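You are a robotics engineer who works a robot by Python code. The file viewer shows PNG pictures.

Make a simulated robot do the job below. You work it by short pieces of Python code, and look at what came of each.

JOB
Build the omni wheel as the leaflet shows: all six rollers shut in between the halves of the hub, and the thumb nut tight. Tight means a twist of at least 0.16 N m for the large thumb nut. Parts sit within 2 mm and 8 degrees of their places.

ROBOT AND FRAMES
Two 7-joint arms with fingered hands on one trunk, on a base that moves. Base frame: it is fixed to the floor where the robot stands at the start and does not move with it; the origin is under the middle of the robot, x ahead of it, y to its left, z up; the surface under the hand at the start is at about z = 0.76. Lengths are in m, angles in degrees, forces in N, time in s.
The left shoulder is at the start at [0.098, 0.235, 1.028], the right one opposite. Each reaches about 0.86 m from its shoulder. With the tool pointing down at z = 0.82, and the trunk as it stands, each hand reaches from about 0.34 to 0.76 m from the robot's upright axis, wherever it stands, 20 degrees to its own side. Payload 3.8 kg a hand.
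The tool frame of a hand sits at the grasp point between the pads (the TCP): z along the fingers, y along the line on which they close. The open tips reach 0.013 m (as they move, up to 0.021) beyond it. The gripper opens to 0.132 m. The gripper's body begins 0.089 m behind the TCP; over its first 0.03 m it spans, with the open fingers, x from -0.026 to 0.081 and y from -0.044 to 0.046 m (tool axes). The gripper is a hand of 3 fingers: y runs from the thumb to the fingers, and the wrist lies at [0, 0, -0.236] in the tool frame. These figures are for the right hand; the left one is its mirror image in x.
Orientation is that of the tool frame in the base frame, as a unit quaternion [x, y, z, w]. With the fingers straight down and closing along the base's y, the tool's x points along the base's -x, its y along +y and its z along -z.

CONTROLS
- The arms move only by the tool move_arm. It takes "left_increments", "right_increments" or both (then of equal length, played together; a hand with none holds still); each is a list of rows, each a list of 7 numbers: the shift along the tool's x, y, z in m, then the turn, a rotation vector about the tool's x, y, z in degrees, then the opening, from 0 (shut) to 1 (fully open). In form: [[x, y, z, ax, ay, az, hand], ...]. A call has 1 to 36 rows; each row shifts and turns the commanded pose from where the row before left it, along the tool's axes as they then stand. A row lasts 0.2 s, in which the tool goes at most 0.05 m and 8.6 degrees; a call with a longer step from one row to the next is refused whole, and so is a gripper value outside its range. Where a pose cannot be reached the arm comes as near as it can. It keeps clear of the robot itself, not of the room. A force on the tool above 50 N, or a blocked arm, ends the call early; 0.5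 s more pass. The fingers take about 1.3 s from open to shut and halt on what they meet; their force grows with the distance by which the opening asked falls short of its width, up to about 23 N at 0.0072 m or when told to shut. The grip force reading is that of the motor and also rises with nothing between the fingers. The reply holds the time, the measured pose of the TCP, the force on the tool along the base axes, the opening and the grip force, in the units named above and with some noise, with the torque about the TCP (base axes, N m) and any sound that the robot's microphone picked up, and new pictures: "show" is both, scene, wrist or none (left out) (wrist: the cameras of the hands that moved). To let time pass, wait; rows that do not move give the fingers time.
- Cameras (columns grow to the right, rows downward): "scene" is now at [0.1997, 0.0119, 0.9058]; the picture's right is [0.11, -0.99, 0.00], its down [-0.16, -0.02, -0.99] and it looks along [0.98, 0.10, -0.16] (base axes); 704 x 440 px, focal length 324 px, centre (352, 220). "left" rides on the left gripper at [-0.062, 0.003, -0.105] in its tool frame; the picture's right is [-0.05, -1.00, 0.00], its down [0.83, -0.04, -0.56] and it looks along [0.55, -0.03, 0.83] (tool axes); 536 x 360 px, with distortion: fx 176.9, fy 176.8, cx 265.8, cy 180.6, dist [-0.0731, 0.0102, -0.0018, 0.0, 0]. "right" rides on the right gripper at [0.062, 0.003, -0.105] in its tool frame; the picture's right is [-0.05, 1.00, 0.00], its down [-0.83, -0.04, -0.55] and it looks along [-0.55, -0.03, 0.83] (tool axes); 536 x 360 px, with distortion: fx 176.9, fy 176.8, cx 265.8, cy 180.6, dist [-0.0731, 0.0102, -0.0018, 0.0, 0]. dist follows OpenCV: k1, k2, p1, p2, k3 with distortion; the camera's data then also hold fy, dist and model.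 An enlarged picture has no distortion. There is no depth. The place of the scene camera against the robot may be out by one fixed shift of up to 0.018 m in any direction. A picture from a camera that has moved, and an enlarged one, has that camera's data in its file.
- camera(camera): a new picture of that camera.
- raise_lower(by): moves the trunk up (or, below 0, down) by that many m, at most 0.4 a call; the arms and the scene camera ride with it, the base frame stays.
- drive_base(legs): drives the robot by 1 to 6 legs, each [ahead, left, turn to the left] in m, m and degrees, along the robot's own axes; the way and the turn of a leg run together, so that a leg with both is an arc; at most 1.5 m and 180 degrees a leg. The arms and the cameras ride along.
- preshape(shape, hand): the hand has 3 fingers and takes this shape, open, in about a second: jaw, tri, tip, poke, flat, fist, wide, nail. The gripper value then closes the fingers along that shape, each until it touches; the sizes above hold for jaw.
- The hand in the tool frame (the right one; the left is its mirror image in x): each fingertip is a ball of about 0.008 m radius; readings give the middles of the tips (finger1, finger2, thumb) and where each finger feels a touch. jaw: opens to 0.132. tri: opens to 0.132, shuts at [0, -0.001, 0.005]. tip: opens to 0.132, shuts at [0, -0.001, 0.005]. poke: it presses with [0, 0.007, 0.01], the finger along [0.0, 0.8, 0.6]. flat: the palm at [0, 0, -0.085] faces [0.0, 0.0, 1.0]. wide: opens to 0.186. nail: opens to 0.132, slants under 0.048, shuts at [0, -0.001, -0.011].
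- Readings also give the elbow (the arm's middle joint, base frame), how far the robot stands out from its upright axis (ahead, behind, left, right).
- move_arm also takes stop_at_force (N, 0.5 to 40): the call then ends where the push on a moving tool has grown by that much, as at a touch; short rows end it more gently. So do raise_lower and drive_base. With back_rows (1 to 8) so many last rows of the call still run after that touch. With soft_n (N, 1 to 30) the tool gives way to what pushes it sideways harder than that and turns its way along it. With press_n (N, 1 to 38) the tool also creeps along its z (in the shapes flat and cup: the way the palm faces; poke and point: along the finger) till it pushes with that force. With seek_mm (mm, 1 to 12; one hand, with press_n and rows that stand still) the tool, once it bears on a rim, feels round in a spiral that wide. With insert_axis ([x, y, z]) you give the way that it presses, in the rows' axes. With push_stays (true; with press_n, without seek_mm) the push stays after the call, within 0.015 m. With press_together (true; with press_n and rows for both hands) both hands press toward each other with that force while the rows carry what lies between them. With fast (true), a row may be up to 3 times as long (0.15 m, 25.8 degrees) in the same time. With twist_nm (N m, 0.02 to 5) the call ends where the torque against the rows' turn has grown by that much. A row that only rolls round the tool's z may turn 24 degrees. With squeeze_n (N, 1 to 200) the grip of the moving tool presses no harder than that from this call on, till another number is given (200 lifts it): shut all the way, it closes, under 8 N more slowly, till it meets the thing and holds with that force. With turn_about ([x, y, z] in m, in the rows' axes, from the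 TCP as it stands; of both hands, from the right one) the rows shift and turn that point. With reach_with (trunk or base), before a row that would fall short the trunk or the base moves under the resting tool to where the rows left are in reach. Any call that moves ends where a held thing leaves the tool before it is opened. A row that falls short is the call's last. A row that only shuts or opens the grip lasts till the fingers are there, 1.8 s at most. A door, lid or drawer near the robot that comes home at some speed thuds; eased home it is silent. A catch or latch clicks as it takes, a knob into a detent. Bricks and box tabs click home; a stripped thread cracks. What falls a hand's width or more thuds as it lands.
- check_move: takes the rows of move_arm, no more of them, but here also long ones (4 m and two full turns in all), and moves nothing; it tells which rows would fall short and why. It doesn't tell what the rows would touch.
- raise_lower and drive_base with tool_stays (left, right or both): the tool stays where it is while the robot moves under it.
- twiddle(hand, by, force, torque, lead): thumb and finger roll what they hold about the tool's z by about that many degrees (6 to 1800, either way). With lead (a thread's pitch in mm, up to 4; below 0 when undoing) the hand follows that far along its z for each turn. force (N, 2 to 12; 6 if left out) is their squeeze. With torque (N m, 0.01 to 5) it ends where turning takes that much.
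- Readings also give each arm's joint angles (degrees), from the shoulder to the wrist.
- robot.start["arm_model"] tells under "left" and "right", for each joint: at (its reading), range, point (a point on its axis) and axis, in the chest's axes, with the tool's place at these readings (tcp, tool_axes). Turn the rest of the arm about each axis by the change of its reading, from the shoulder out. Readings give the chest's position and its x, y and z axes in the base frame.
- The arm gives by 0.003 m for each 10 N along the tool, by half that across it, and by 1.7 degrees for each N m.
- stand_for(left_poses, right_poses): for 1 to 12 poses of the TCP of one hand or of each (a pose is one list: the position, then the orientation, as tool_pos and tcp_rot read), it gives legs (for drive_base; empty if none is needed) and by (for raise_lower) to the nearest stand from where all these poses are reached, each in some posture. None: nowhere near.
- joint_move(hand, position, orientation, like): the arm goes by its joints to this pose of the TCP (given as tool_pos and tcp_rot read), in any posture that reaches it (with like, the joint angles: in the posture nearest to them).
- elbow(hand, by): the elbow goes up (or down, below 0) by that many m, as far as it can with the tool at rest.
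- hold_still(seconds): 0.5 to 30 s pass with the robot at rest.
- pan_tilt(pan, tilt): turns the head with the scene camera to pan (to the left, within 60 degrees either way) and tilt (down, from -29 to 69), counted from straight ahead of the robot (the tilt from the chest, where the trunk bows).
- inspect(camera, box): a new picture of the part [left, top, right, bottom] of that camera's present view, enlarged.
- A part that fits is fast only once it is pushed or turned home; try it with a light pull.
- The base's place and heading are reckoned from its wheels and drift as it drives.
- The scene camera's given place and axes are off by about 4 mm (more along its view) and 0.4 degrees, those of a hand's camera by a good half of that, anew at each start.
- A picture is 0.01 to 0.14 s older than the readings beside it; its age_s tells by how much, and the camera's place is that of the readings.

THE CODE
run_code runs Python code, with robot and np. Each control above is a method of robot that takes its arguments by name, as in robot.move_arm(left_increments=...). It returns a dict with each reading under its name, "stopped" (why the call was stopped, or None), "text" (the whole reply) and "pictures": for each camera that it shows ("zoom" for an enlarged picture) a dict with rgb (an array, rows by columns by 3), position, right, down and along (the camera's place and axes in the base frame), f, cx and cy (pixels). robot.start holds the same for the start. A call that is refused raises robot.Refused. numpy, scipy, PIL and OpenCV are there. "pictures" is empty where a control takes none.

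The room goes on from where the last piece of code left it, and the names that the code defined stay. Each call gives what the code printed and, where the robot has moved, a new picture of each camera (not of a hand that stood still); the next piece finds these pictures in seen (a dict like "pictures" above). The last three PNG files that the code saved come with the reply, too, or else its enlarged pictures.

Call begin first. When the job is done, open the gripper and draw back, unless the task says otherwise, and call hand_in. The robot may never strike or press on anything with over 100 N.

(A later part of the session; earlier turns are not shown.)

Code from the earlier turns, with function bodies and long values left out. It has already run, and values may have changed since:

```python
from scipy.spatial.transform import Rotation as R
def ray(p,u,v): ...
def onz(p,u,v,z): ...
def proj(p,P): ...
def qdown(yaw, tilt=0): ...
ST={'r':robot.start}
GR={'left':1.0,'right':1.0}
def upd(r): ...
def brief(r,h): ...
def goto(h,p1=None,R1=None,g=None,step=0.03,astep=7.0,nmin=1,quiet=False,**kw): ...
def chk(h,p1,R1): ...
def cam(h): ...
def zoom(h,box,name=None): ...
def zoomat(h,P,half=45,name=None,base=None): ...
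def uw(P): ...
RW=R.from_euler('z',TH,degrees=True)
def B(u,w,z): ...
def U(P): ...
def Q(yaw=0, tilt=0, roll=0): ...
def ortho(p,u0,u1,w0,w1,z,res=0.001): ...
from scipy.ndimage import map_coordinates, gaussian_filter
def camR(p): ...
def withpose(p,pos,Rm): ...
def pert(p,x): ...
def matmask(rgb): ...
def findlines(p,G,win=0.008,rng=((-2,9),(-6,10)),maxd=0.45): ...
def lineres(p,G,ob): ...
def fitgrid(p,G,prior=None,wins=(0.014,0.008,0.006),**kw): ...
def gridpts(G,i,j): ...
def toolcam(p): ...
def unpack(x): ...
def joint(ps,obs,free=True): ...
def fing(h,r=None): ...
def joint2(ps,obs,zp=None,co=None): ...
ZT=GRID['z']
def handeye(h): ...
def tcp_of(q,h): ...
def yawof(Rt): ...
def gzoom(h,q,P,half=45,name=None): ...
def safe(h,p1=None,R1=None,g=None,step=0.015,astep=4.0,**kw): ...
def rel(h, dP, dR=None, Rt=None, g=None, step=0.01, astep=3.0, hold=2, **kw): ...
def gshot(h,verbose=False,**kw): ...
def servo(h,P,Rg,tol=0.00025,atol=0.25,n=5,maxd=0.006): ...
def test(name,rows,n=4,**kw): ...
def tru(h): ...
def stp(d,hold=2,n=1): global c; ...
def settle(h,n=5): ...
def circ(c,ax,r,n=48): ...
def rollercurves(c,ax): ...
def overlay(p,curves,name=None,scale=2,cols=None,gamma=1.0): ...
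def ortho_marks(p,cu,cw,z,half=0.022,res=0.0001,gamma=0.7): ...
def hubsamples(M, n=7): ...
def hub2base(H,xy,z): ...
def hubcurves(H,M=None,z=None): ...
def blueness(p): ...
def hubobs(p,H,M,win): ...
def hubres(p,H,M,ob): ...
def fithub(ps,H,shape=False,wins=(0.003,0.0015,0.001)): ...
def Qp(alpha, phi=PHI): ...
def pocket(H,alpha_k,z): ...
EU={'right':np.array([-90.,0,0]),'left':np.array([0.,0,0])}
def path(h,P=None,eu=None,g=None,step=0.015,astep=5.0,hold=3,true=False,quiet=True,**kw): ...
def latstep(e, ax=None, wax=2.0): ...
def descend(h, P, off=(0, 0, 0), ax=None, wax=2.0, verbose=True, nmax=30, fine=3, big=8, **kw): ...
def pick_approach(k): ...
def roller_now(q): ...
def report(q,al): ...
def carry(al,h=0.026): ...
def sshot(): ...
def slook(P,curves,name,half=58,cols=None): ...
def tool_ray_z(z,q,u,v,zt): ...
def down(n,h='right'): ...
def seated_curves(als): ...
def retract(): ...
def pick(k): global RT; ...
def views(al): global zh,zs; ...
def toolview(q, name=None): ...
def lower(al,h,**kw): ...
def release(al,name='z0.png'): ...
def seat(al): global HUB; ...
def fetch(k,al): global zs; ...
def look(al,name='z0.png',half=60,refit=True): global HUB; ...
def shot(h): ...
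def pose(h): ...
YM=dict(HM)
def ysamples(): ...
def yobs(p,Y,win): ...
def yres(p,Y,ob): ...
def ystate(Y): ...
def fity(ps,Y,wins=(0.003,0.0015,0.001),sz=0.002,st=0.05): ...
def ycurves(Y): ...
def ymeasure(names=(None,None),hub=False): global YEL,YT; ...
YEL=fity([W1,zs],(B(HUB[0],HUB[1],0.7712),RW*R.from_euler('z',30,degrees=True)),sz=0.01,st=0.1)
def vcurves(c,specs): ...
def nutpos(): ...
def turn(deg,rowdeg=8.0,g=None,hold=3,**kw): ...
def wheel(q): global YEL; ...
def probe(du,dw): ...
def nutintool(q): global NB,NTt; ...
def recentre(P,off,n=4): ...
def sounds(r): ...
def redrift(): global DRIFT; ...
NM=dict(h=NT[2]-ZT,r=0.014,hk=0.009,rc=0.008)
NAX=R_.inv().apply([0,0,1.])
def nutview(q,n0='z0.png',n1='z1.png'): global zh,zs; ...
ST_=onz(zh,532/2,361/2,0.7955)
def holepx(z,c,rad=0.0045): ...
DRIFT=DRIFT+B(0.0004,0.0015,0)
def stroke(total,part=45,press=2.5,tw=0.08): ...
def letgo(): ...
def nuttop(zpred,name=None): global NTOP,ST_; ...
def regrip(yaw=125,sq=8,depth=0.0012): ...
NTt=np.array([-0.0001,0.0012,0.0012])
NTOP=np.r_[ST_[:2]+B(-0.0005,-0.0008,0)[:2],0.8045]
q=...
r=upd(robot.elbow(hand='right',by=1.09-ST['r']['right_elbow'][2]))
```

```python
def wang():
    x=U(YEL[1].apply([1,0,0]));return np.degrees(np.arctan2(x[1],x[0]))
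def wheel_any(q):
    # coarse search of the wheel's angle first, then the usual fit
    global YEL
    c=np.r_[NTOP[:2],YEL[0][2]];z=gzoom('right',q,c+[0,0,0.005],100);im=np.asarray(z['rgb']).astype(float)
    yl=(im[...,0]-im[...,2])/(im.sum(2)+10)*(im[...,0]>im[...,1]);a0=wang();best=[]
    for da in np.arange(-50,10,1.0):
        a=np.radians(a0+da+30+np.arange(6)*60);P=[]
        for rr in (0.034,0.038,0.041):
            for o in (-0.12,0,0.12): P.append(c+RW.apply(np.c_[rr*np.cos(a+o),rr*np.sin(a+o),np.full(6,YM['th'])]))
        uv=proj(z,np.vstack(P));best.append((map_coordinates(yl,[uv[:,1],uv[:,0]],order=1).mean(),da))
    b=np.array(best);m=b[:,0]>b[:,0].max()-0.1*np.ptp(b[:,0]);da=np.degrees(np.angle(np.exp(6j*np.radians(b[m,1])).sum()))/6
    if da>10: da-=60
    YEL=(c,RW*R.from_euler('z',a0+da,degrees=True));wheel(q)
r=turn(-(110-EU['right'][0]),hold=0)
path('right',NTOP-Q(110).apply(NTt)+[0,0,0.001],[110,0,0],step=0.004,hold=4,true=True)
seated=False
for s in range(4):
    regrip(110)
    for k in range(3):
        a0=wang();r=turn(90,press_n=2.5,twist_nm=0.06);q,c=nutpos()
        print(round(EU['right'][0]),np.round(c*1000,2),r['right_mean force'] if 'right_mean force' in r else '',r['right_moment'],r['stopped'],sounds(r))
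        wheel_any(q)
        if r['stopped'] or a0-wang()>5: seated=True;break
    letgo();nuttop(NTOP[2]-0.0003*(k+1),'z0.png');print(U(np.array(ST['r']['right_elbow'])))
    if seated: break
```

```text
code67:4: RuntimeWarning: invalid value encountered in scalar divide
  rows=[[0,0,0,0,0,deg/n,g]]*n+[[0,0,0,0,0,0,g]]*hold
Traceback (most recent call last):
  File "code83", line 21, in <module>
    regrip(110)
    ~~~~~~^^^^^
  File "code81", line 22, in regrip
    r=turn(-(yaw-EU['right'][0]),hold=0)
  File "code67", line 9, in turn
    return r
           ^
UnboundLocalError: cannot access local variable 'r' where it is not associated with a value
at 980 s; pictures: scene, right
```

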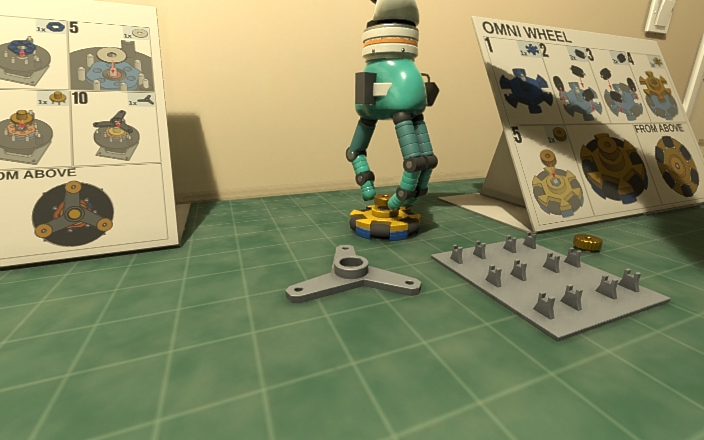

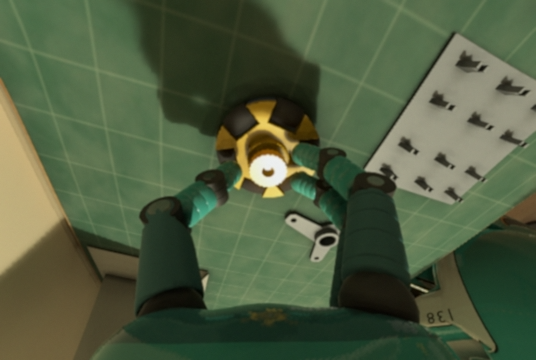

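```python
def regrip(yaw=110,sq=8,depth=0.0012):
    if abs(yaw-EU['right'][0])>1: r=turn(-(yaw-EU['right'][0]),hold=0)
    path('right',None,[yaw,0,0],hold=4,true=True)
    q,e=recentre(NTOP,np.array([NTt[0],NTt[1],depth]))
    r=rel('right',[0,0,0],g=0.0,hold=5,squeeze_n=sq)
    print('  regrip err',np.round(U(e)*1000,2),r['right_mean force'],r['right_width'],r['right_grip_force'])
    return r
seated=False
for s in range(4):
    regrip(110)
    for k in range(3):
        a0=wang();r=turn(90,press_n=2.5,twist_nm=0.06);q,c=nutpos()
        print(round(EU['right'][0]),np.round(c*1000,2),r['right_mean force'] if 'right_mean force' in r else '',r['right_moment'],r['stopped'],sounds(r))
        wheel_any(q)
        if r['stopped'] or a0-wang()>5: seated=True;break
    letgo();nuttop(NTOP[2]-0.0003*(k+1),'z0.png');print(U(np.array(ST['r']['right_elbow'])))
    if seated: break
```

```text
regrip err [ 0.29 -0.15 -0.38] [-0.02, -0.25, 0.03] 0.0201 8.3
20 [-0.19  0.01 -7.2 ] [-0.45, -0.49, 2.47] [-0.02, -0.01, 0.06] None []
  yellow centre [684.5  149.64] height 11.66 angle 24.11 lean [-0.32  0.23] n [53, 31] med px 0.2
-70 [-0.33  0.09 -7.57] [-0.19, 0.08, 2.55] [0.02, 0.0, 0.05] None []
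  yellow centre [684.41 149.43] height 11.79 angle 24.04 lean [-0.54  0.21] n [66, 33] med px 0.24
-160 [-0.13 -0.35 -7.69] [0.09, -0.59, 2.1] [0.02, 0.03, 0.03] None []
  yellow centre [683.72 149.47] height 11.73 angle 22.68 lean [-0.19 -0.01] n [42, 27] med px 0.41
  nut top [684.01 149.7  801.2 ] vs predicted 0.0 score 123
[ 0.5076 -0.097   1.0663]
  regrip err [-0.29  0.56  0.41] [0.29, -0.1, 0.17] 0.0186 7.8
20 [ 0.28 -0.64 -8.07] [-1.43, 0.95, 2.52] [0.06, 0.06, 0.0] None []
  yellow centre [685.61 149.81] height 11.69 angle 20.73 lean [-0.34  0.24] n [63, 29] med px 0.26
-70 [ 0.47 -0.06 -8.4 ] [0.77, 1.0, 2.43] [0.04, -0.07, 0.04] None []
  yellow centre [685.47 148.22] height 11.79 angle 18.98 lean [-0.46  0.25] n [62, 30] med px 0.18
-149 [-0.12 -0.48 -8.46]  [-0.01, -0.03, -0.01] stopped in row 12 (right hand): the torque grew by the amount asked; the commanded pose is now the measured one []
  yellow centre [682.18 148.19] height 11.85 angle -11.01 lean [-0.24  0.01] n [44, 28] med px 0.26
  nut top [682.72 148.38 800.5 ] vs predicted 0.2 score 97
[ 0.5065 -0.0982  1.0466]
at 1025 s; pictures: scene, right, z0.png
```

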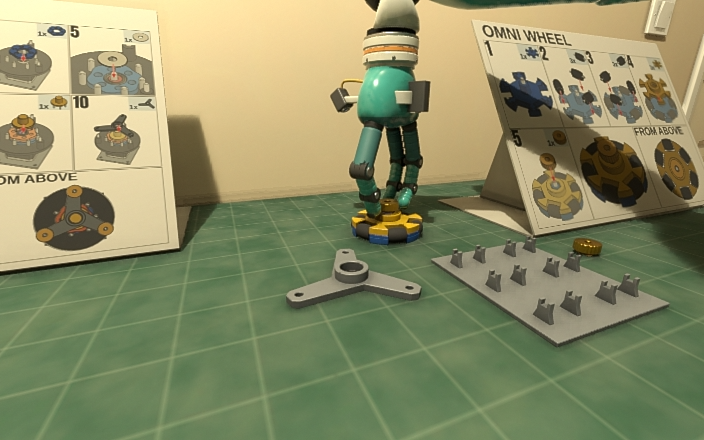

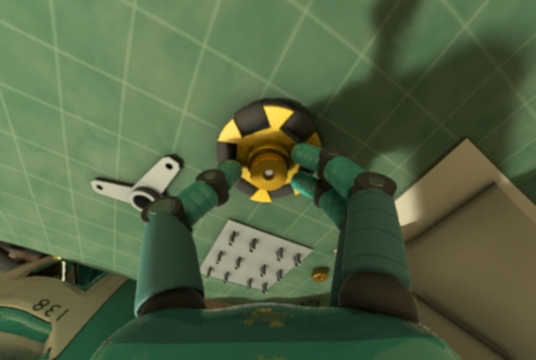

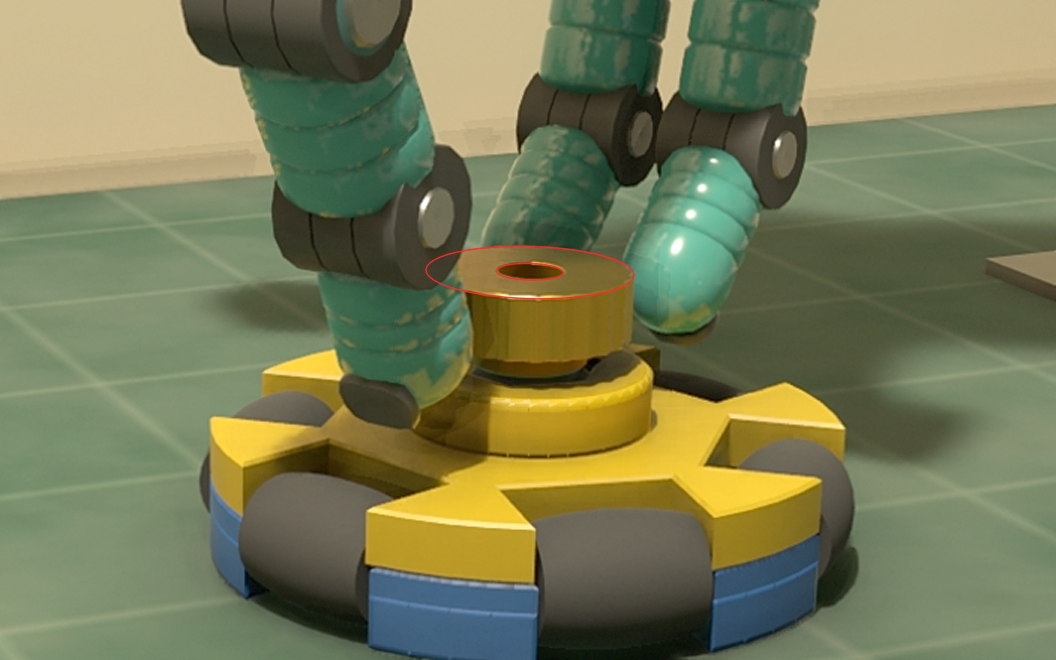

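```python
r=rel('right',[0,0,0.045],step=0.006,hold=2)
r=turn(-(95-EU['right'][0]),hold=2)
r=upd(robot.elbow(hand='right',by=1.085-ST['r']['right_elbow'][2]))
settle('right');q=gshot('right');wheel_any(q)
WC=np.r_[NTOP[:2],ZT]
sp=(wang()+30-50)%60+50;print('spoke',sp)
THUMB=np.array([0.0008,-0.0745,0.0043])
eL=[100,-50,-6];RL=Q(*eL)
PT=WC+B(0.0365*np.cos(np.radians(sp)),0.0365*np.sin(np.radians(sp)),0.019+0.008)
print('thumb',U(PT),'tcp',U(PT-RL.apply(THUMB)),'fingers',[U(PT+RL.apply(np.array(f)-THUMB)) for f in ST['r']['left_fingertips'][:2]],'cam',U(PT+RL.apply(np.array([-0.062,0.003,-0.105])-THUMB)))
print(EU['left'],U(pose('left')[0]))
path('left',B(0.56,0.50,0.97),[100,0,0],step=0.02);print(ST['r']['left_joint angles'])
path('left',B(0.585,0.31,0.88),eL,step=0.015);print(ST['r']['left_joint angles'],U(np.array(ST['r']['left_elbow'])))
```

```text
yellow centre [682.35 148.41] height 12.00 angle -10.96 lean [-0.33  0.04] n [34, 31] med px 0.49
spoke 79.04335330831464
thumb [0.6897 0.1842 0.7871] tcp [0.6166 0.1691 0.7842] fingers [array([0.545 , 0.1546, 0.7671]), array([0.5482, 0.1388, 0.7854])] cam [0.5821 0.2845 0.8036]
[10.  0.  0.] [0.5508 0.7369 1.0002]
[136.4, 58.9, -71.1, 111.7, -64.7, 97.2, 86.2]
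[110.6, 51.3, -69.9, 125.1, -108.4, 44.4, 109.4] [0.4909 0.7749 1.0207]
at 1044 s; pictures: scene, right, left, 1710_zoom.png, 1711_zoom.png, 1713_zoom.png
```

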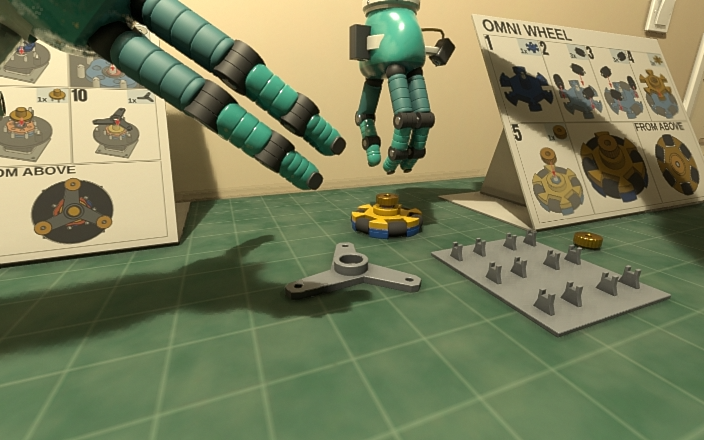

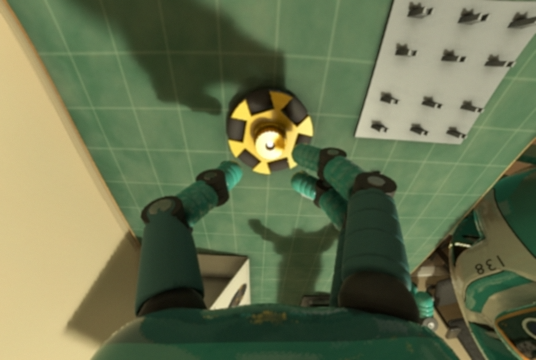

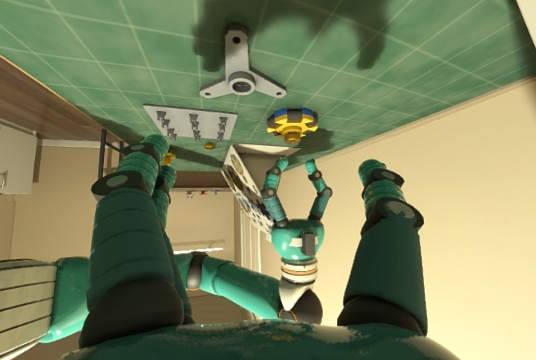

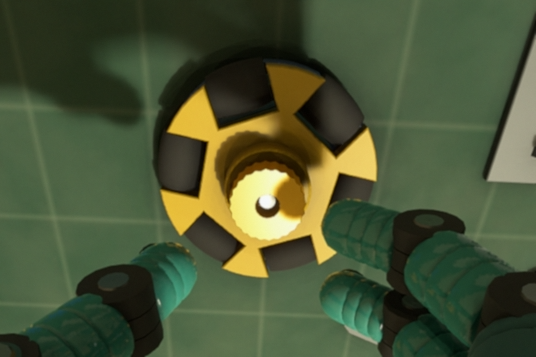

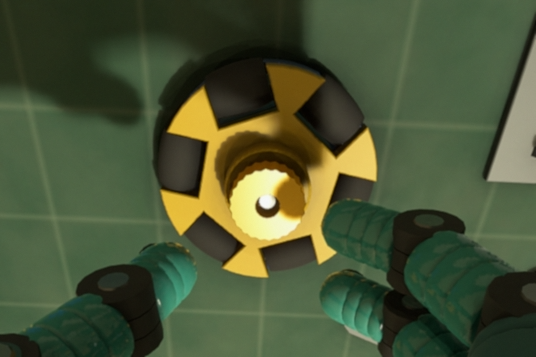

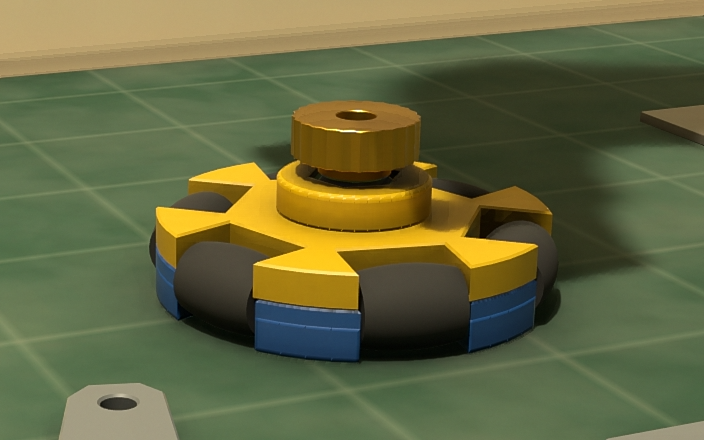

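```python
eL=[100,-48,12];RL=Q(*eL)
def LP(v,PT=PT): return U(PT+RL.apply(np.array(v)-THUMB))
for nm,v in dict(tcp=[0,0,0],f1=[-0.0119,0.074,0.0047],f2=[0.0125,0.0736,0.0054],cam=[-0.075,0.003,-0.105],box=[0.045,0,-0.105],palmT=[0.02,-0.046,-0.1],tj=[0,-0.062,-0.04],wrist=[0,0,-0.236]).items():
    P=LP(v);print(nm,P,'r',np.round(np.hypot(*(P[:2]-U(WC)[:2])),3))
path('left',None,eL,astep=3)
path('left',PT-RL.apply(THUMB)+B(0,0.03,0.04),eL,step=0.01)
path('left',PT-RL.apply(THUMB)+[0,0,0.015],eL,step=0.005,hold=6);brief(ST['r'],'left');print(ST['r']['left_joint angles'],U(np.array(ST['r']['left_elbow'])))
def ball(P,r=0.008): return [circ(P,np.array(a,float),r) for a in ([0,0,1],[0.9,-0.5,-0.3])]
pl,Rl=pose('left');T=pl+Rl.apply(ST['r']['left_fingertips'][2]);print(U(T))
slook(WC+[0,0,0.03],ball(T)+ball(PT),'z0.png',half=75)
q=gshot('right');z=gzoom('right',q,WC+[0,0,0.02],110);overlay(z,ball(T)+ball(PT),'z1.png');
```

```text
tcp [0.6161 0.1867 0.7997] r 0.077
f1 [0.5411 0.1897 0.798 ] r 0.147
f2 [0.5443 0.1731 0.8157] r 0.141
cam [0.6127 0.315  0.8131] r 0.181
box [0.6296 0.236  0.9018] r 0.102
palmT [0.6719 0.2495 0.8736] r 0.102
tj [0.6807 0.2178 0.8172] r 0.069
wrist [0.6347 0.3641 0.9541] r 0.221
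left t 1052.0 pos [ 0.6427 -0.0019  0.8152] z [-0.299 -0.698 -0.65 ] yaw(y) 73.7 F [0.1, 0.1, -0.3] M [0.01, 0.0, -0.04] w 0.1321 gf 0.1 stop: None
   >> left_mean force: [-0.03, -0.25, -0.1]
   >> right_mean force: [-0.07, -0.13, -0.12]
   >> left joints allow a turn about the tool's z of: [240.0, -200.0]
[109.7, 25.1, -73.1, 87.1, -77.6, 44.5, 70.9] [0.5318 0.6397 0.9754]
[0.6887 0.1833 0.8026]
at 1052 s; pictures: scene, left, z0.png, z1.png
```

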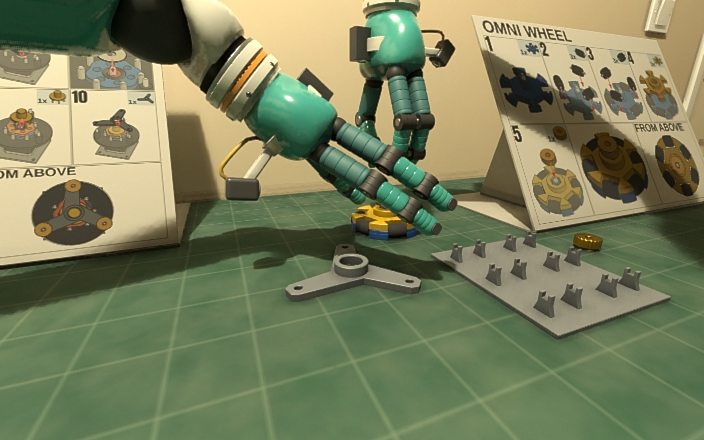

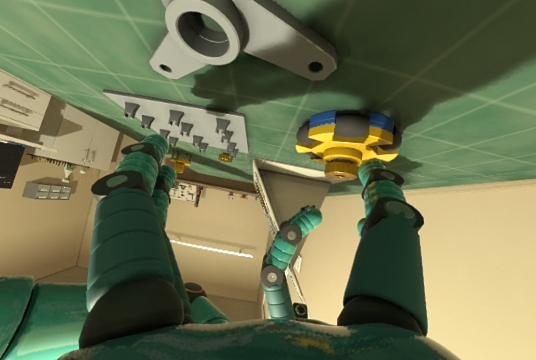

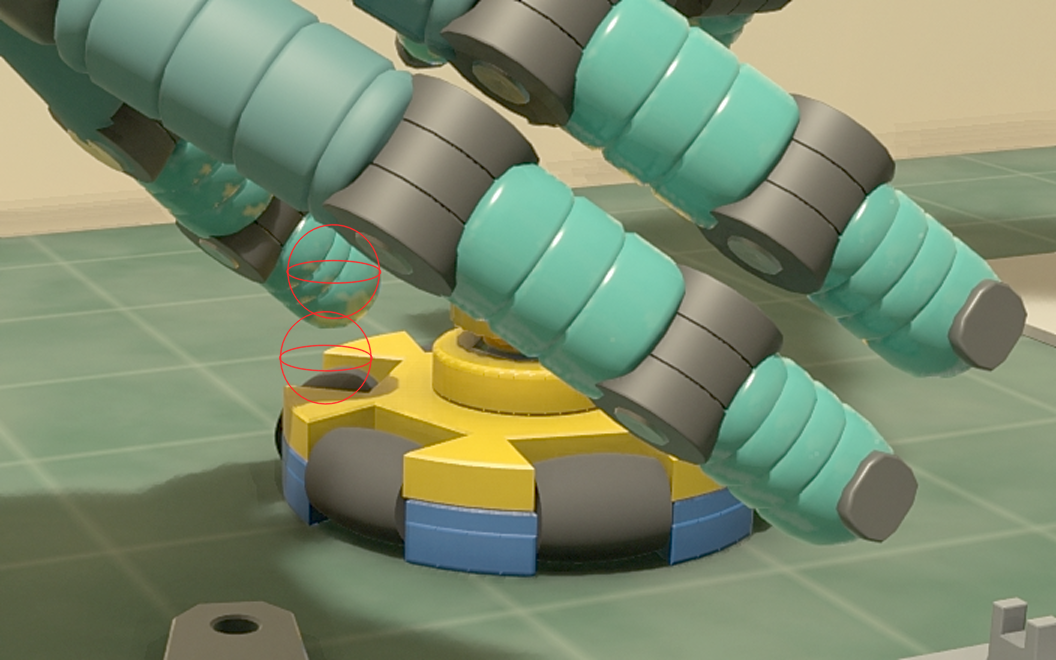

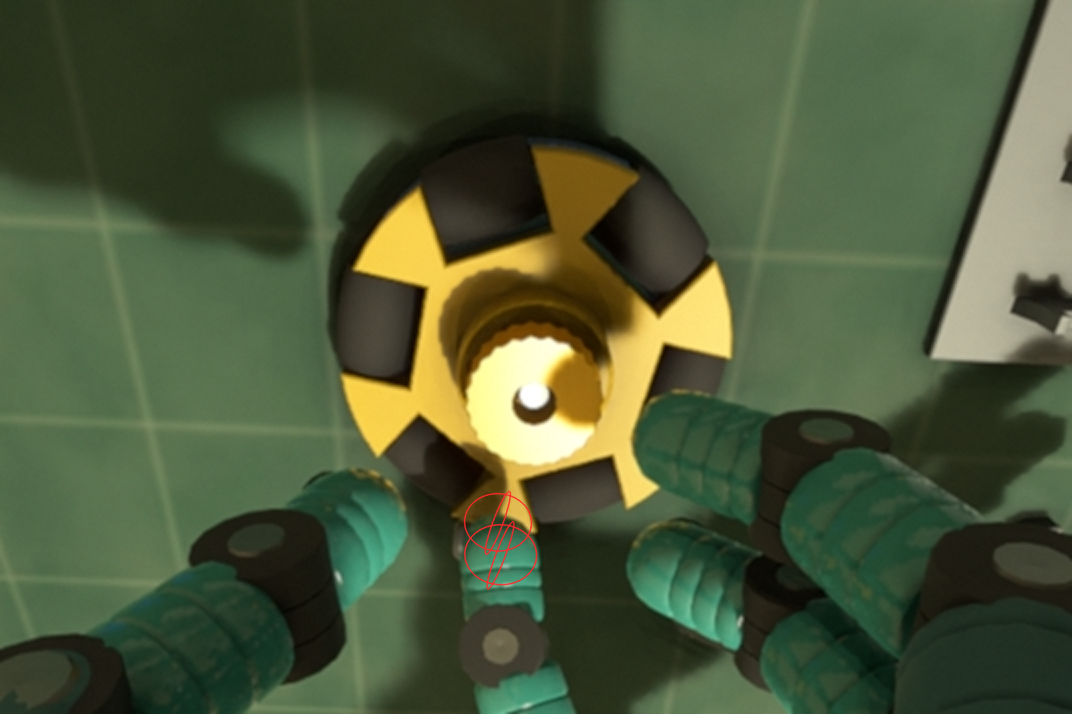

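```python
q=gshot('right');z=gzoom('right',q,NTOP,45);x=holepx(z,NTOP);print(U(onz(z,x[0],x[1],NTOP[2])),U(NTOP))
path('right',NTOP-Q(100).apply(NTt)+[0,0,0.015],[100,0,0],step=0.005,hold=5,true=True,stop_at_force=4)
q=descend('right',NTOP,NTt,fine=2,verbose=False);print(U(tcp_of(q,'right')[0]+tcp_of(q,'right')[1].apply(NTt)-NTOP)*1000,ST['r']['right_mean force'],ST['r']['left_mean force'])
r=rel('left',[0,0,-0.019],step=0.001,hold=0,stop_at_force=2.5);brief(r,'left')
pl,Rl=pose('left');print('thumb',U(pl+Rl.apply(r['left_fingertips'][2])),'touch',r.get('left_touch') and r['left_touch'][2] and U(pl+Rl.apply(r['left_touch'][2])))
zoom('left',[290,90,440,190],'z0.png')
q=gshot('right');gzoom('right',q,WC+[0,0,0.02],110,'z1.png');
```

```text
[0.6828 0.1483 0.8005] [0.6827 0.1484 0.8005]
[ 0.0324  0.5093 -0.1429] [0.07, -0.22, 0.05] [0.09, 0.0, 0.16]
left t 1065.8 pos [ 0.6437 -0.0027  0.8   ] z [-0.296 -0.702 -0.648] yaw(y) 73.8 F [0.8, -0.7, 1.8] M [-0.05, -0.09, -0.02] w 0.1321 gf 0.0 stop: stopped in row 18 (left hand): the force on the tool changed by as much as was asked; the commanded pose now lies on the row's line, as far along as the tool got
   >> left_touch: [-, -, [-0.0054, -0.0781, 0.0097]]
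   >> left joints allow a turn about the tool's z of: [240.0, -200.0]
   >> stopped in row 18 (left hand): the force on the tool changed by as much as was asked; the commanded pose now lies on the row's line, as far along as the tool got
left t 1065.8 pos [ 0.6437 -0.0027  0.8   ] z [-0.296 -0.702 -0.648] yaw(y) 73.8 F [0.8, -0.7, 1.8] M [-0.05, -0.09, -0.02] w 0.1321 gf 0.0 stop: stopped in row 18 (left hand): the force on the tool changed by as much as was asked; the commanded pose now lies on the row's line, as far along as the tool got
   >> left_touch: [-, -, [-0.0054, -0.0781, 0.0097]]
   >> left joints allow a turn about the tool's z of: [240.0, -200.0]
   >> stopped in row 18 (left hand): the force on the tool changed by as much as was asked; the commanded pose now lies on the row's line, as far along as the tool got
thumb [0.6899 0.1829 0.7877] touch [0.6924 0.1829 0.7791]
at 1066 s; pictures: scene, right, left, z0.png, z1.png
```

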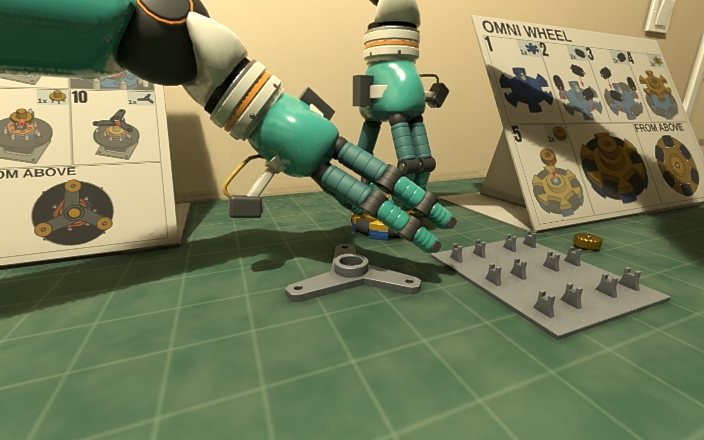

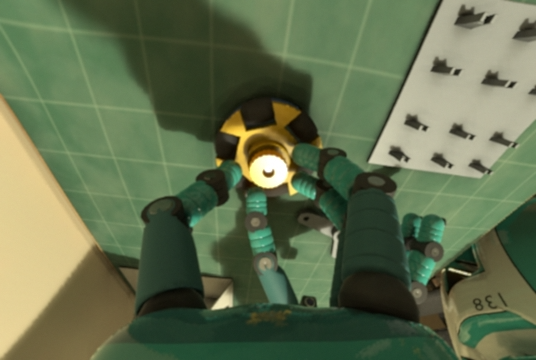

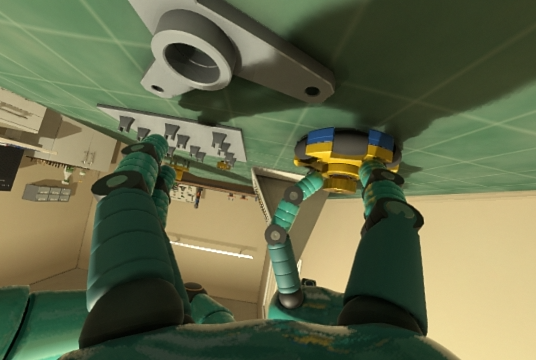

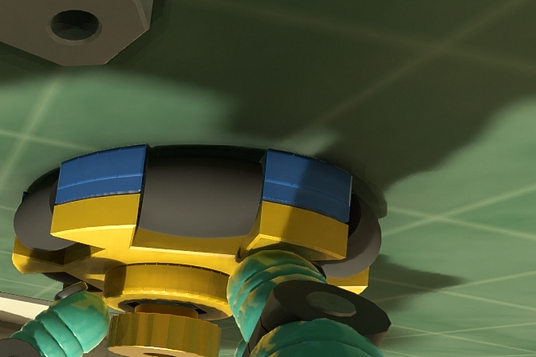

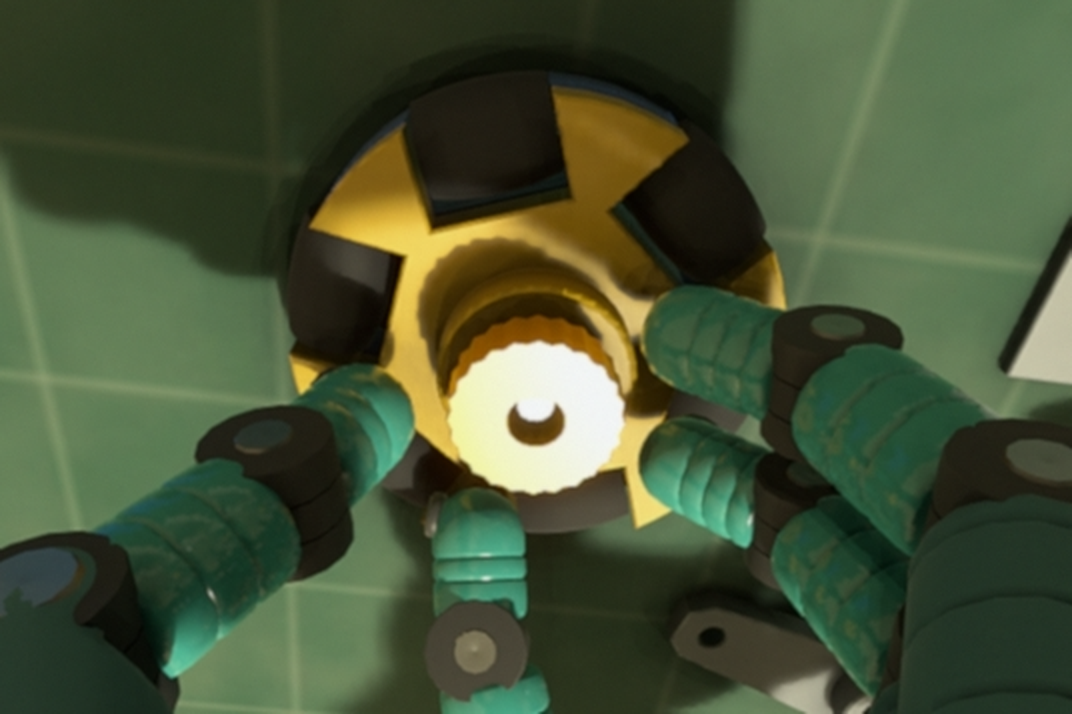

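```python
for i in range(12):
    r=rel('left',[0,0,-0.001],hold=5);F=np.array(r['left_mean force']);pl,Rl=pose('left')
    print(U(F),r['left_fingertips'][2],r.get('left_touch'),U(pl+Rl.apply(r['left_fingertips'][2])),r['right_mean force'])
    if F[2]>11: break
def wheel_r(q):
    global YEL
    zh=gzoom('right',q,YEL[0]+[0,0,0.005],100);YEL=fity([zh],YEL,sz=0.00005,st=0.0005,wins=(0.004,0.002,0.001));return zh
q=gshot('right');z=wheel_r(q);overlay(z,ycurves(YEL)[:1],'z1.png')
z=gzoom('right',q,NTOP,45);x=holepx(z,NTOP);print(U(onz(z,x[0],x[1],NTOP[2])),U(NTOP))
zoom('left',[290,110,440,210],'z0.png');
```

```text
[ 0.1799 -0.5201  2.12  ] [0.0008, -0.0745, 0.0043] [None, None, [-0.0064, -0.0776, 0.0092]] [0.6895 0.1831 0.7874] [0.02, 0.28, -0.09]
[ 0.4047 -0.6396  2.44  ] [0.0008, -0.0745, 0.0043] [None, None, [-0.006, -0.0787, 0.0092]] [0.6896 0.1831 0.7874] [0.1, 0.19, 0.05]
[ 0.0917 -0.1288  3.69  ] [0.0008, -0.0745, 0.0043] [None, None, [-0.0055, -0.0777, 0.0095]] [0.6879 0.1829 0.7881] [-0.21, 0.13, -0.07]
[-0.1783  0.2069  5.91  ] [0.0008, -0.0745, 0.0043] [None, None, [-0.0056, -0.0772, 0.0095]] [0.689  0.1826 0.7875] [0.16, 0.26, 0.09]
[-0.1554  0.2348  5.79  ] [0.0008, -0.0745, 0.0043] [None, None, [-0.0053, -0.0769, 0.0092]] [0.689  0.1827 0.7876] [0.04, 0.18, 0.21]
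[ 0.1336 -0.0951  7.03  ] [0.0008, -0.0745, 0.0043] [None, None, [-0.0045, -0.0775, 0.0082]] [0.6888 0.1828 0.7866] [0.01, -0.19, 0.06]
[ 0.1406 -0.323   7.75  ] [0.0008, -0.0745, 0.0043] [None, None, [-0.0055, -0.0772, 0.0086]] [0.6891 0.1825 0.7865] [0.12, -0.03, -0.38]
[0.0571 0.258  9.16  ] [0.0008, -0.0745, 0.0043] [None, None, [-0.005, -0.077, 0.0091]] [0.6892 0.182  0.7869] [-0.25, 0.23, -0.13]
[-0.4322  0.0456 10.78  ] [0.0008, -0.0745, 0.0043] [None, None, [-0.0053, -0.0771, 0.0078]] [0.6887 0.1818 0.7868] [0.08, 0.07, -0.06]
[ 0.0967 -0.1796 10.66  ] [0.0008, -0.0745, 0.0043] [None, None, [-0.0052, -0.0767, 0.0081]] [0.6882 0.1826 0.7866] [-0.09, -0.37, -0.08]
[-0.1145 -0.2755 12.53  ] [0.0008, -0.0745, 0.0043] [None, None, [-0.0051, -0.0767, 0.0077]] [0.6883 0.1825 0.7865] [0.07, 0.19, 0.04]
  yellow centre [683.53 148.43] height 12.00 angle -8.40 lean [-0.33  0.02] n [45] med px 0.3
[0.6835 0.1479 0.8005] [0.6827 0.1484 0.8005]
at 1080 s; pictures: scene, left, z1.png, z0.png
```

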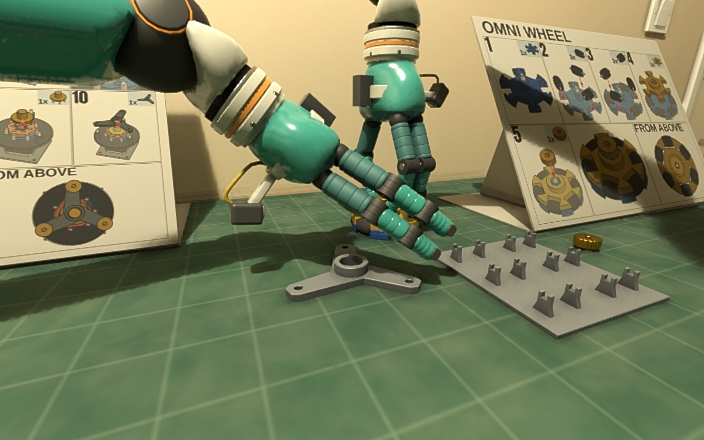

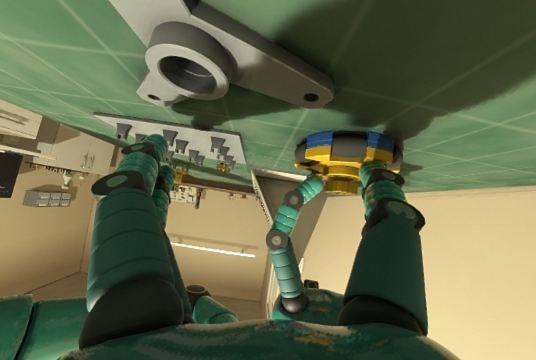

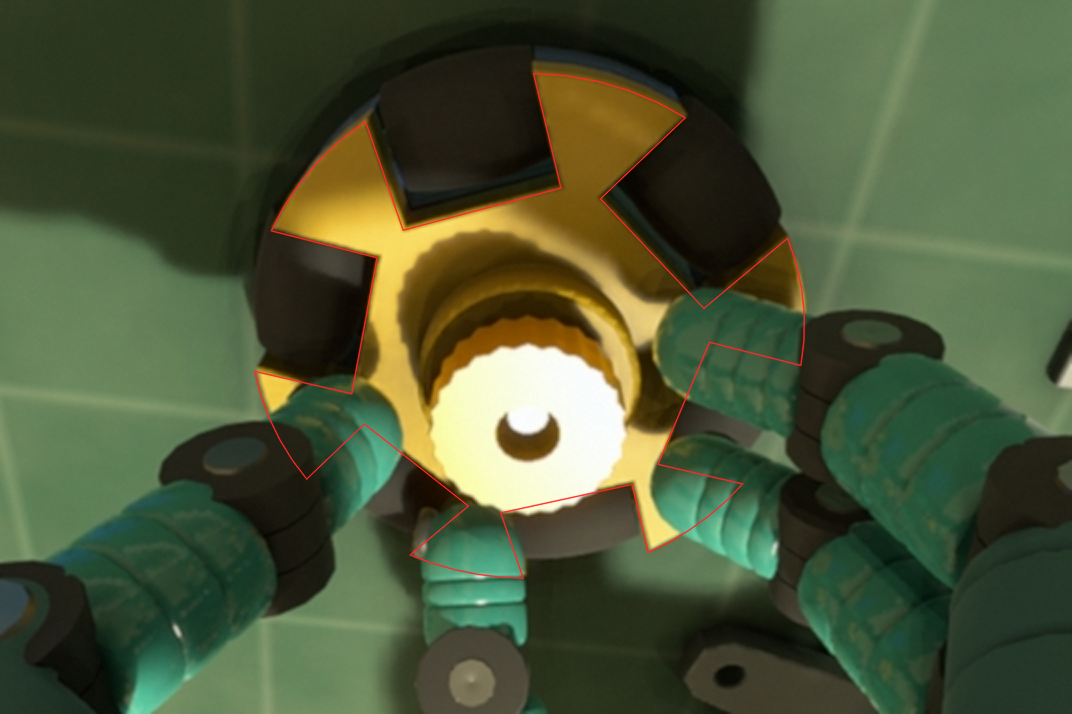

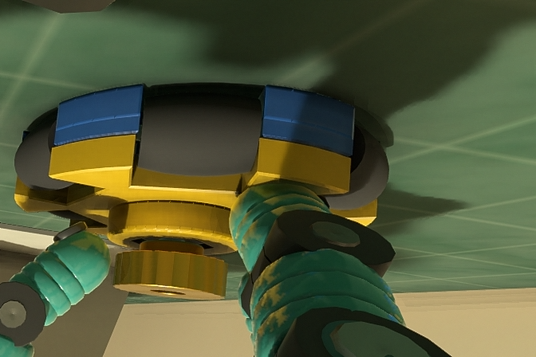

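```python
NTOP=onz(z,x[0],x[1],NTOP[2]);ST_=np.r_[NTOP[:2],0.7955]
def torque(n=10):
    Ms=[];Fs=[];Ls=[]
    for i in range(n):
        r=upd(robot.move_arm(right_increments=[[0,0,0,0,0,0,GR['right']]]));Ms.append(r['right_moment']);Fs.append(r['right_ft_force']);Ls.append(r['left_ft_force'])
    M=np.mean(Ms,0);F=np.mean(Fs,0);p,Rt=pose('right');off=Rt.apply([NTt[0],NTt[1],0])
    return M[2]-np.cross(off,F)[2],np.std(np.array(Ms)[:,2])/np.sqrt(n),U(F),U(np.mean(Ls,0))
print('free',torque(16))
q,e=recentre(NTOP,NTt);print(U(e)*1000)
r=rel('right',[0,0,0],g=0.0,hold=6,squeeze_n=20);brief(r,'right')
print('gripped',torque(12))
for i in range(6):
    r=turn(3,rowdeg=1.5,hold=2);t=torque(8);q=gshot('right');wheel_r(q)
    print('yaw',round(yawof(tcp_of(q,'right')[1]),2),'torque %.3f +- %.3f'%t[:2],np.round(t[2],1),np.round(t[3],1),r['right_grip_force'],sounds(r))
    if t[0]>0.15: break
gzoom('right',q,NTOP,70,'z1.png');zoom('left',[290,110,440,210],'z0.png');
```

```text
free (np.float64(-0.0010766542354528818), np.float64(0.0044960920531056745), array([-0.0558,  0.1398, -0.2   ]), array([-0.1   ,  0.1132, 12.475 ]))
[-0.2436  0.0921 -0.2558]
right t 1090.9 pos [ 0.6999 -0.0584  0.8014] z [-0.004  0.005 -1.   ] yaw(y) 82.5 F [-0.4, 0.1, -0.3] M [0.04, 0.07, 0.02] w 0.019 gf 20.2 stop: None
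   >> left_mean force: [-0.24, 0.11, 12.45]
   >> left_touch: [-, -, [-0.005, -0.0769, 0.0083]]
   >> right_mean force: [0.04, 0.03, -0.1]
   >> right_touch: [[0.008, 0.0118, 0.0039], [-0.0092, 0.0136, 0.0081], [-0.0004, -0.0115, 0.0038]]
   >> right joints allow a turn about the tool's z of: [300.0, -40.0]
gripped (np.float64(0.007469455285433978), np.float64(0.00773923984208613), array([-0.1539, -0.0383,  0.1917]), array([ 0.5829,  0.1172, 12.3333]))
  yellow centre [683.7  148.75] height 12.00 angle -7.41 lean [-0.33  0.02] n [28] med px 0.37
yaw 96.85 torque 0.087 +- 0.008 [-1.   1.   0.1] [ 0.3 -0.3 12.6] 19.8 []
  yellow centre [684.01 148.71] height 12.00 angle -10.22 lean [-0.33  0.03] n [32] med px 0.39
yaw 93.78 torque 0.101 +- 0.004 [-2.1  1.2 -0.2] [ 1.  -0.6 12.3] 19.8 []
  yellow centre [683.1  149.16] height 12.00 angle -12.10 lean [-0.33  0.04] n [29] med px 0.4
yaw 90.75 torque 0.114 +- 0.010 [-2.4  1.3 -0. ] [ 2.4 -1.1 12.5] 20.4 []
  yellow centre [683.03 149.17] height 12.00 angle -12.46 lean [-0.33  0.04] n [31] med px 0.19
yaw 87.89 torque 0.136 +- 0.009 [-2.3  0.7  0.2] [ 2.  -1.1 11.8] 20.3 []
  yellow centre [682.95 149.15] height 11.99 angle -12.52 lean [-0.33  0.04] n [32] med px 0.22
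yaw 85.09 torque 0.167 +- 0.005 [-2.8  0.9  0.3] [ 2.8 -1.3 12.1] 20.4 []
at 1114 s; pictures: scene, right, z1.png, z0.png
```

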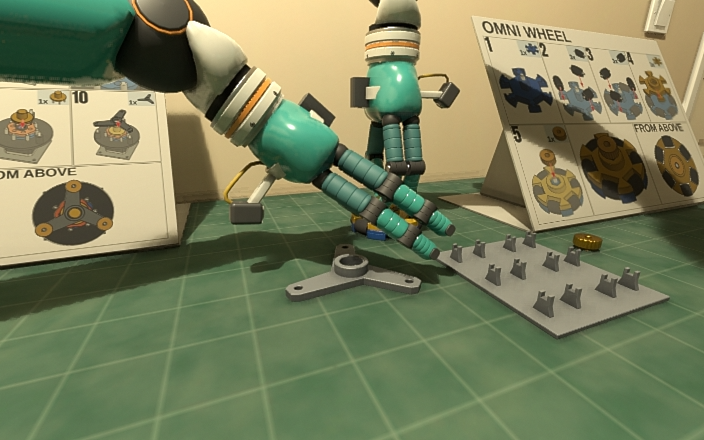

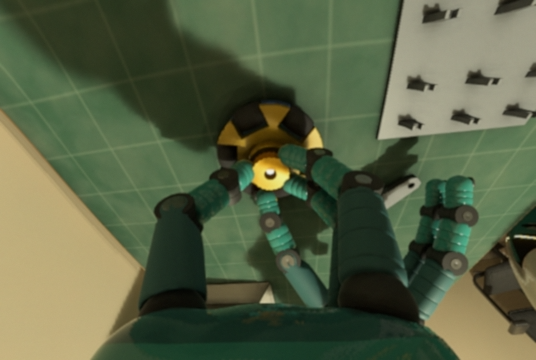

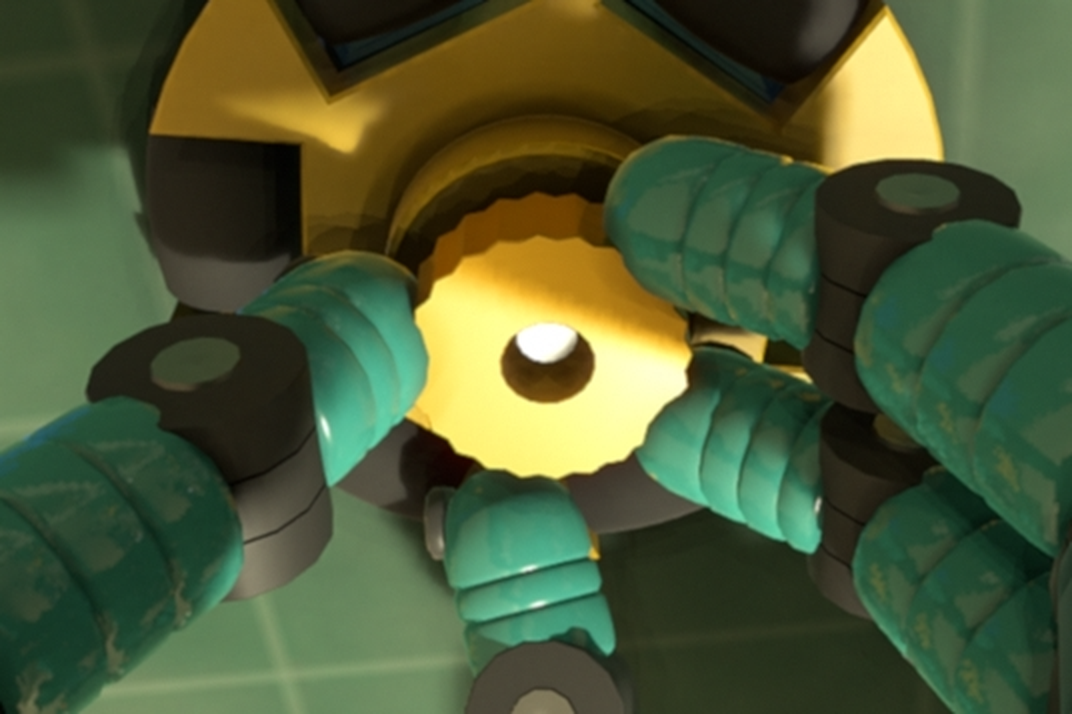

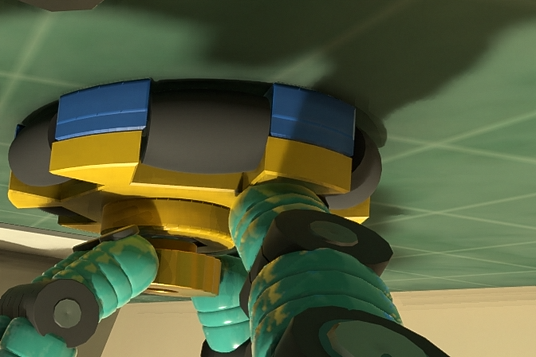

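```python
print(ST['r']['right_touch'],ST['r']['right_fingertips'])
for i in range(6):
    r=turn(2.5,rowdeg=1.25,hold=2);t=torque(12);q=gshot('right');wheel_r(q)
    print('yaw',round(yawof(tcp_of(q,'right')[1]),2),'torque %.3f +- %.3f'%t[:2],np.round(t[2],1),np.round(t[3],1),r['right_grip_force'],sounds(r),ST['r']['right_touch'])
    if t[0]>0.228 or sounds(r): break
gzoom('right',q,NTOP,70,'z1.png');zoom('left',[300,140,390,200],'z0.png');
```

```text
[[0.008, 0.0136, 0.0051], [-0.009, 0.0144, 0.0051], [-0.0002, -0.0112, 0.0039]] [[0.0121, 0.0158, 0.005], [-0.0121, 0.018, 0.0044], [0.0001, -0.0171, 0.0041]]
  yellow centre [682.92 149.21] height 11.99 angle -12.65 lean [-0.33  0.04] n [36] med px 0.21
yaw 82.85 torque 0.187 +- 0.005 [-2.9  0.7 -0. ] [ 2.5 -0.8 12. ] 20.2 [] [[0.0083, 0.0128, 0.0053], [-0.0089, 0.0145, 0.0054], [-0.0001, -0.0115, 0.0034]]
  yellow centre [683.31 149.52] height 11.99 angle -13.54 lean [-0.33  0.05] n [35] med px 0.62
yaw 80.3 torque 0.207 +- 0.006 [-3.   0.5  0.4] [ 2.1 -1.  12.3] 20.2 [] [[0.0087, 0.0126, 0.0063], [-0.0081, 0.015, 0.0053], [-0.0011, -0.011, 0.0037]]
  yellow centre [682.7  149.34] height 11.99 angle -12.88 lean [-0.33  0.04] n [33] med px 0.35
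yaw 77.7 torque 0.208 +- 0.005 [-2.8  0.6 -0.1] [ 2.4 -1.2 12. ] 19.5 [] [[0.0075, 0.0123, 0.0048], [-0.0084, 0.0148, 0.0044], [0.0001, -0.0105, 0.0042]]
  yellow centre [682.63 149.95] height 12.00 angle -14.39 lean [-0.33  0.05] n [34] med px 0.43
yaw 74.91 torque 0.171 +- 0.008 [-2.9 -0.2  0.1] [ 2.2 -0.9 12. ] 20.3 [] [[0.0086, 0.0134, 0.0046], [-0.0073, 0.015, 0.0052], [0.0002, -0.0107, 0.0032]]
  yellow centre [682.87 150.22] height 12.00 angle -15.12 lean [-0.32  0.06] n [35] med px 0.4
yaw 72.45 torque 0.101 +- 0.007 [-4.3  0.7 -0.3] [ 3.3 -1.1 12. ] 20.0 [] [[0.0068, 0.0122, 0.0059], [-0.0085, 0.0155, 0.0058], [-0.0021, -0.0106, 0.0043]]
  yellow centre [683.43 150.34] height 12.00 angle -14.40 lean [-0.32  0.05] n [38] med px 0.25
yaw 69.85 torque 0.078 +- 0.006 [-3.9 -1.2  0.1] [ 3.  -0.7 12.2] 20.0 [] [[0.0077, 0.0121, 0.0047], [-0.0089, 0.0151, 0.0049], [-0.0008, -0.012, 0.004]]
at 1145 s; pictures: scene, right, z1.png, z0.png
```

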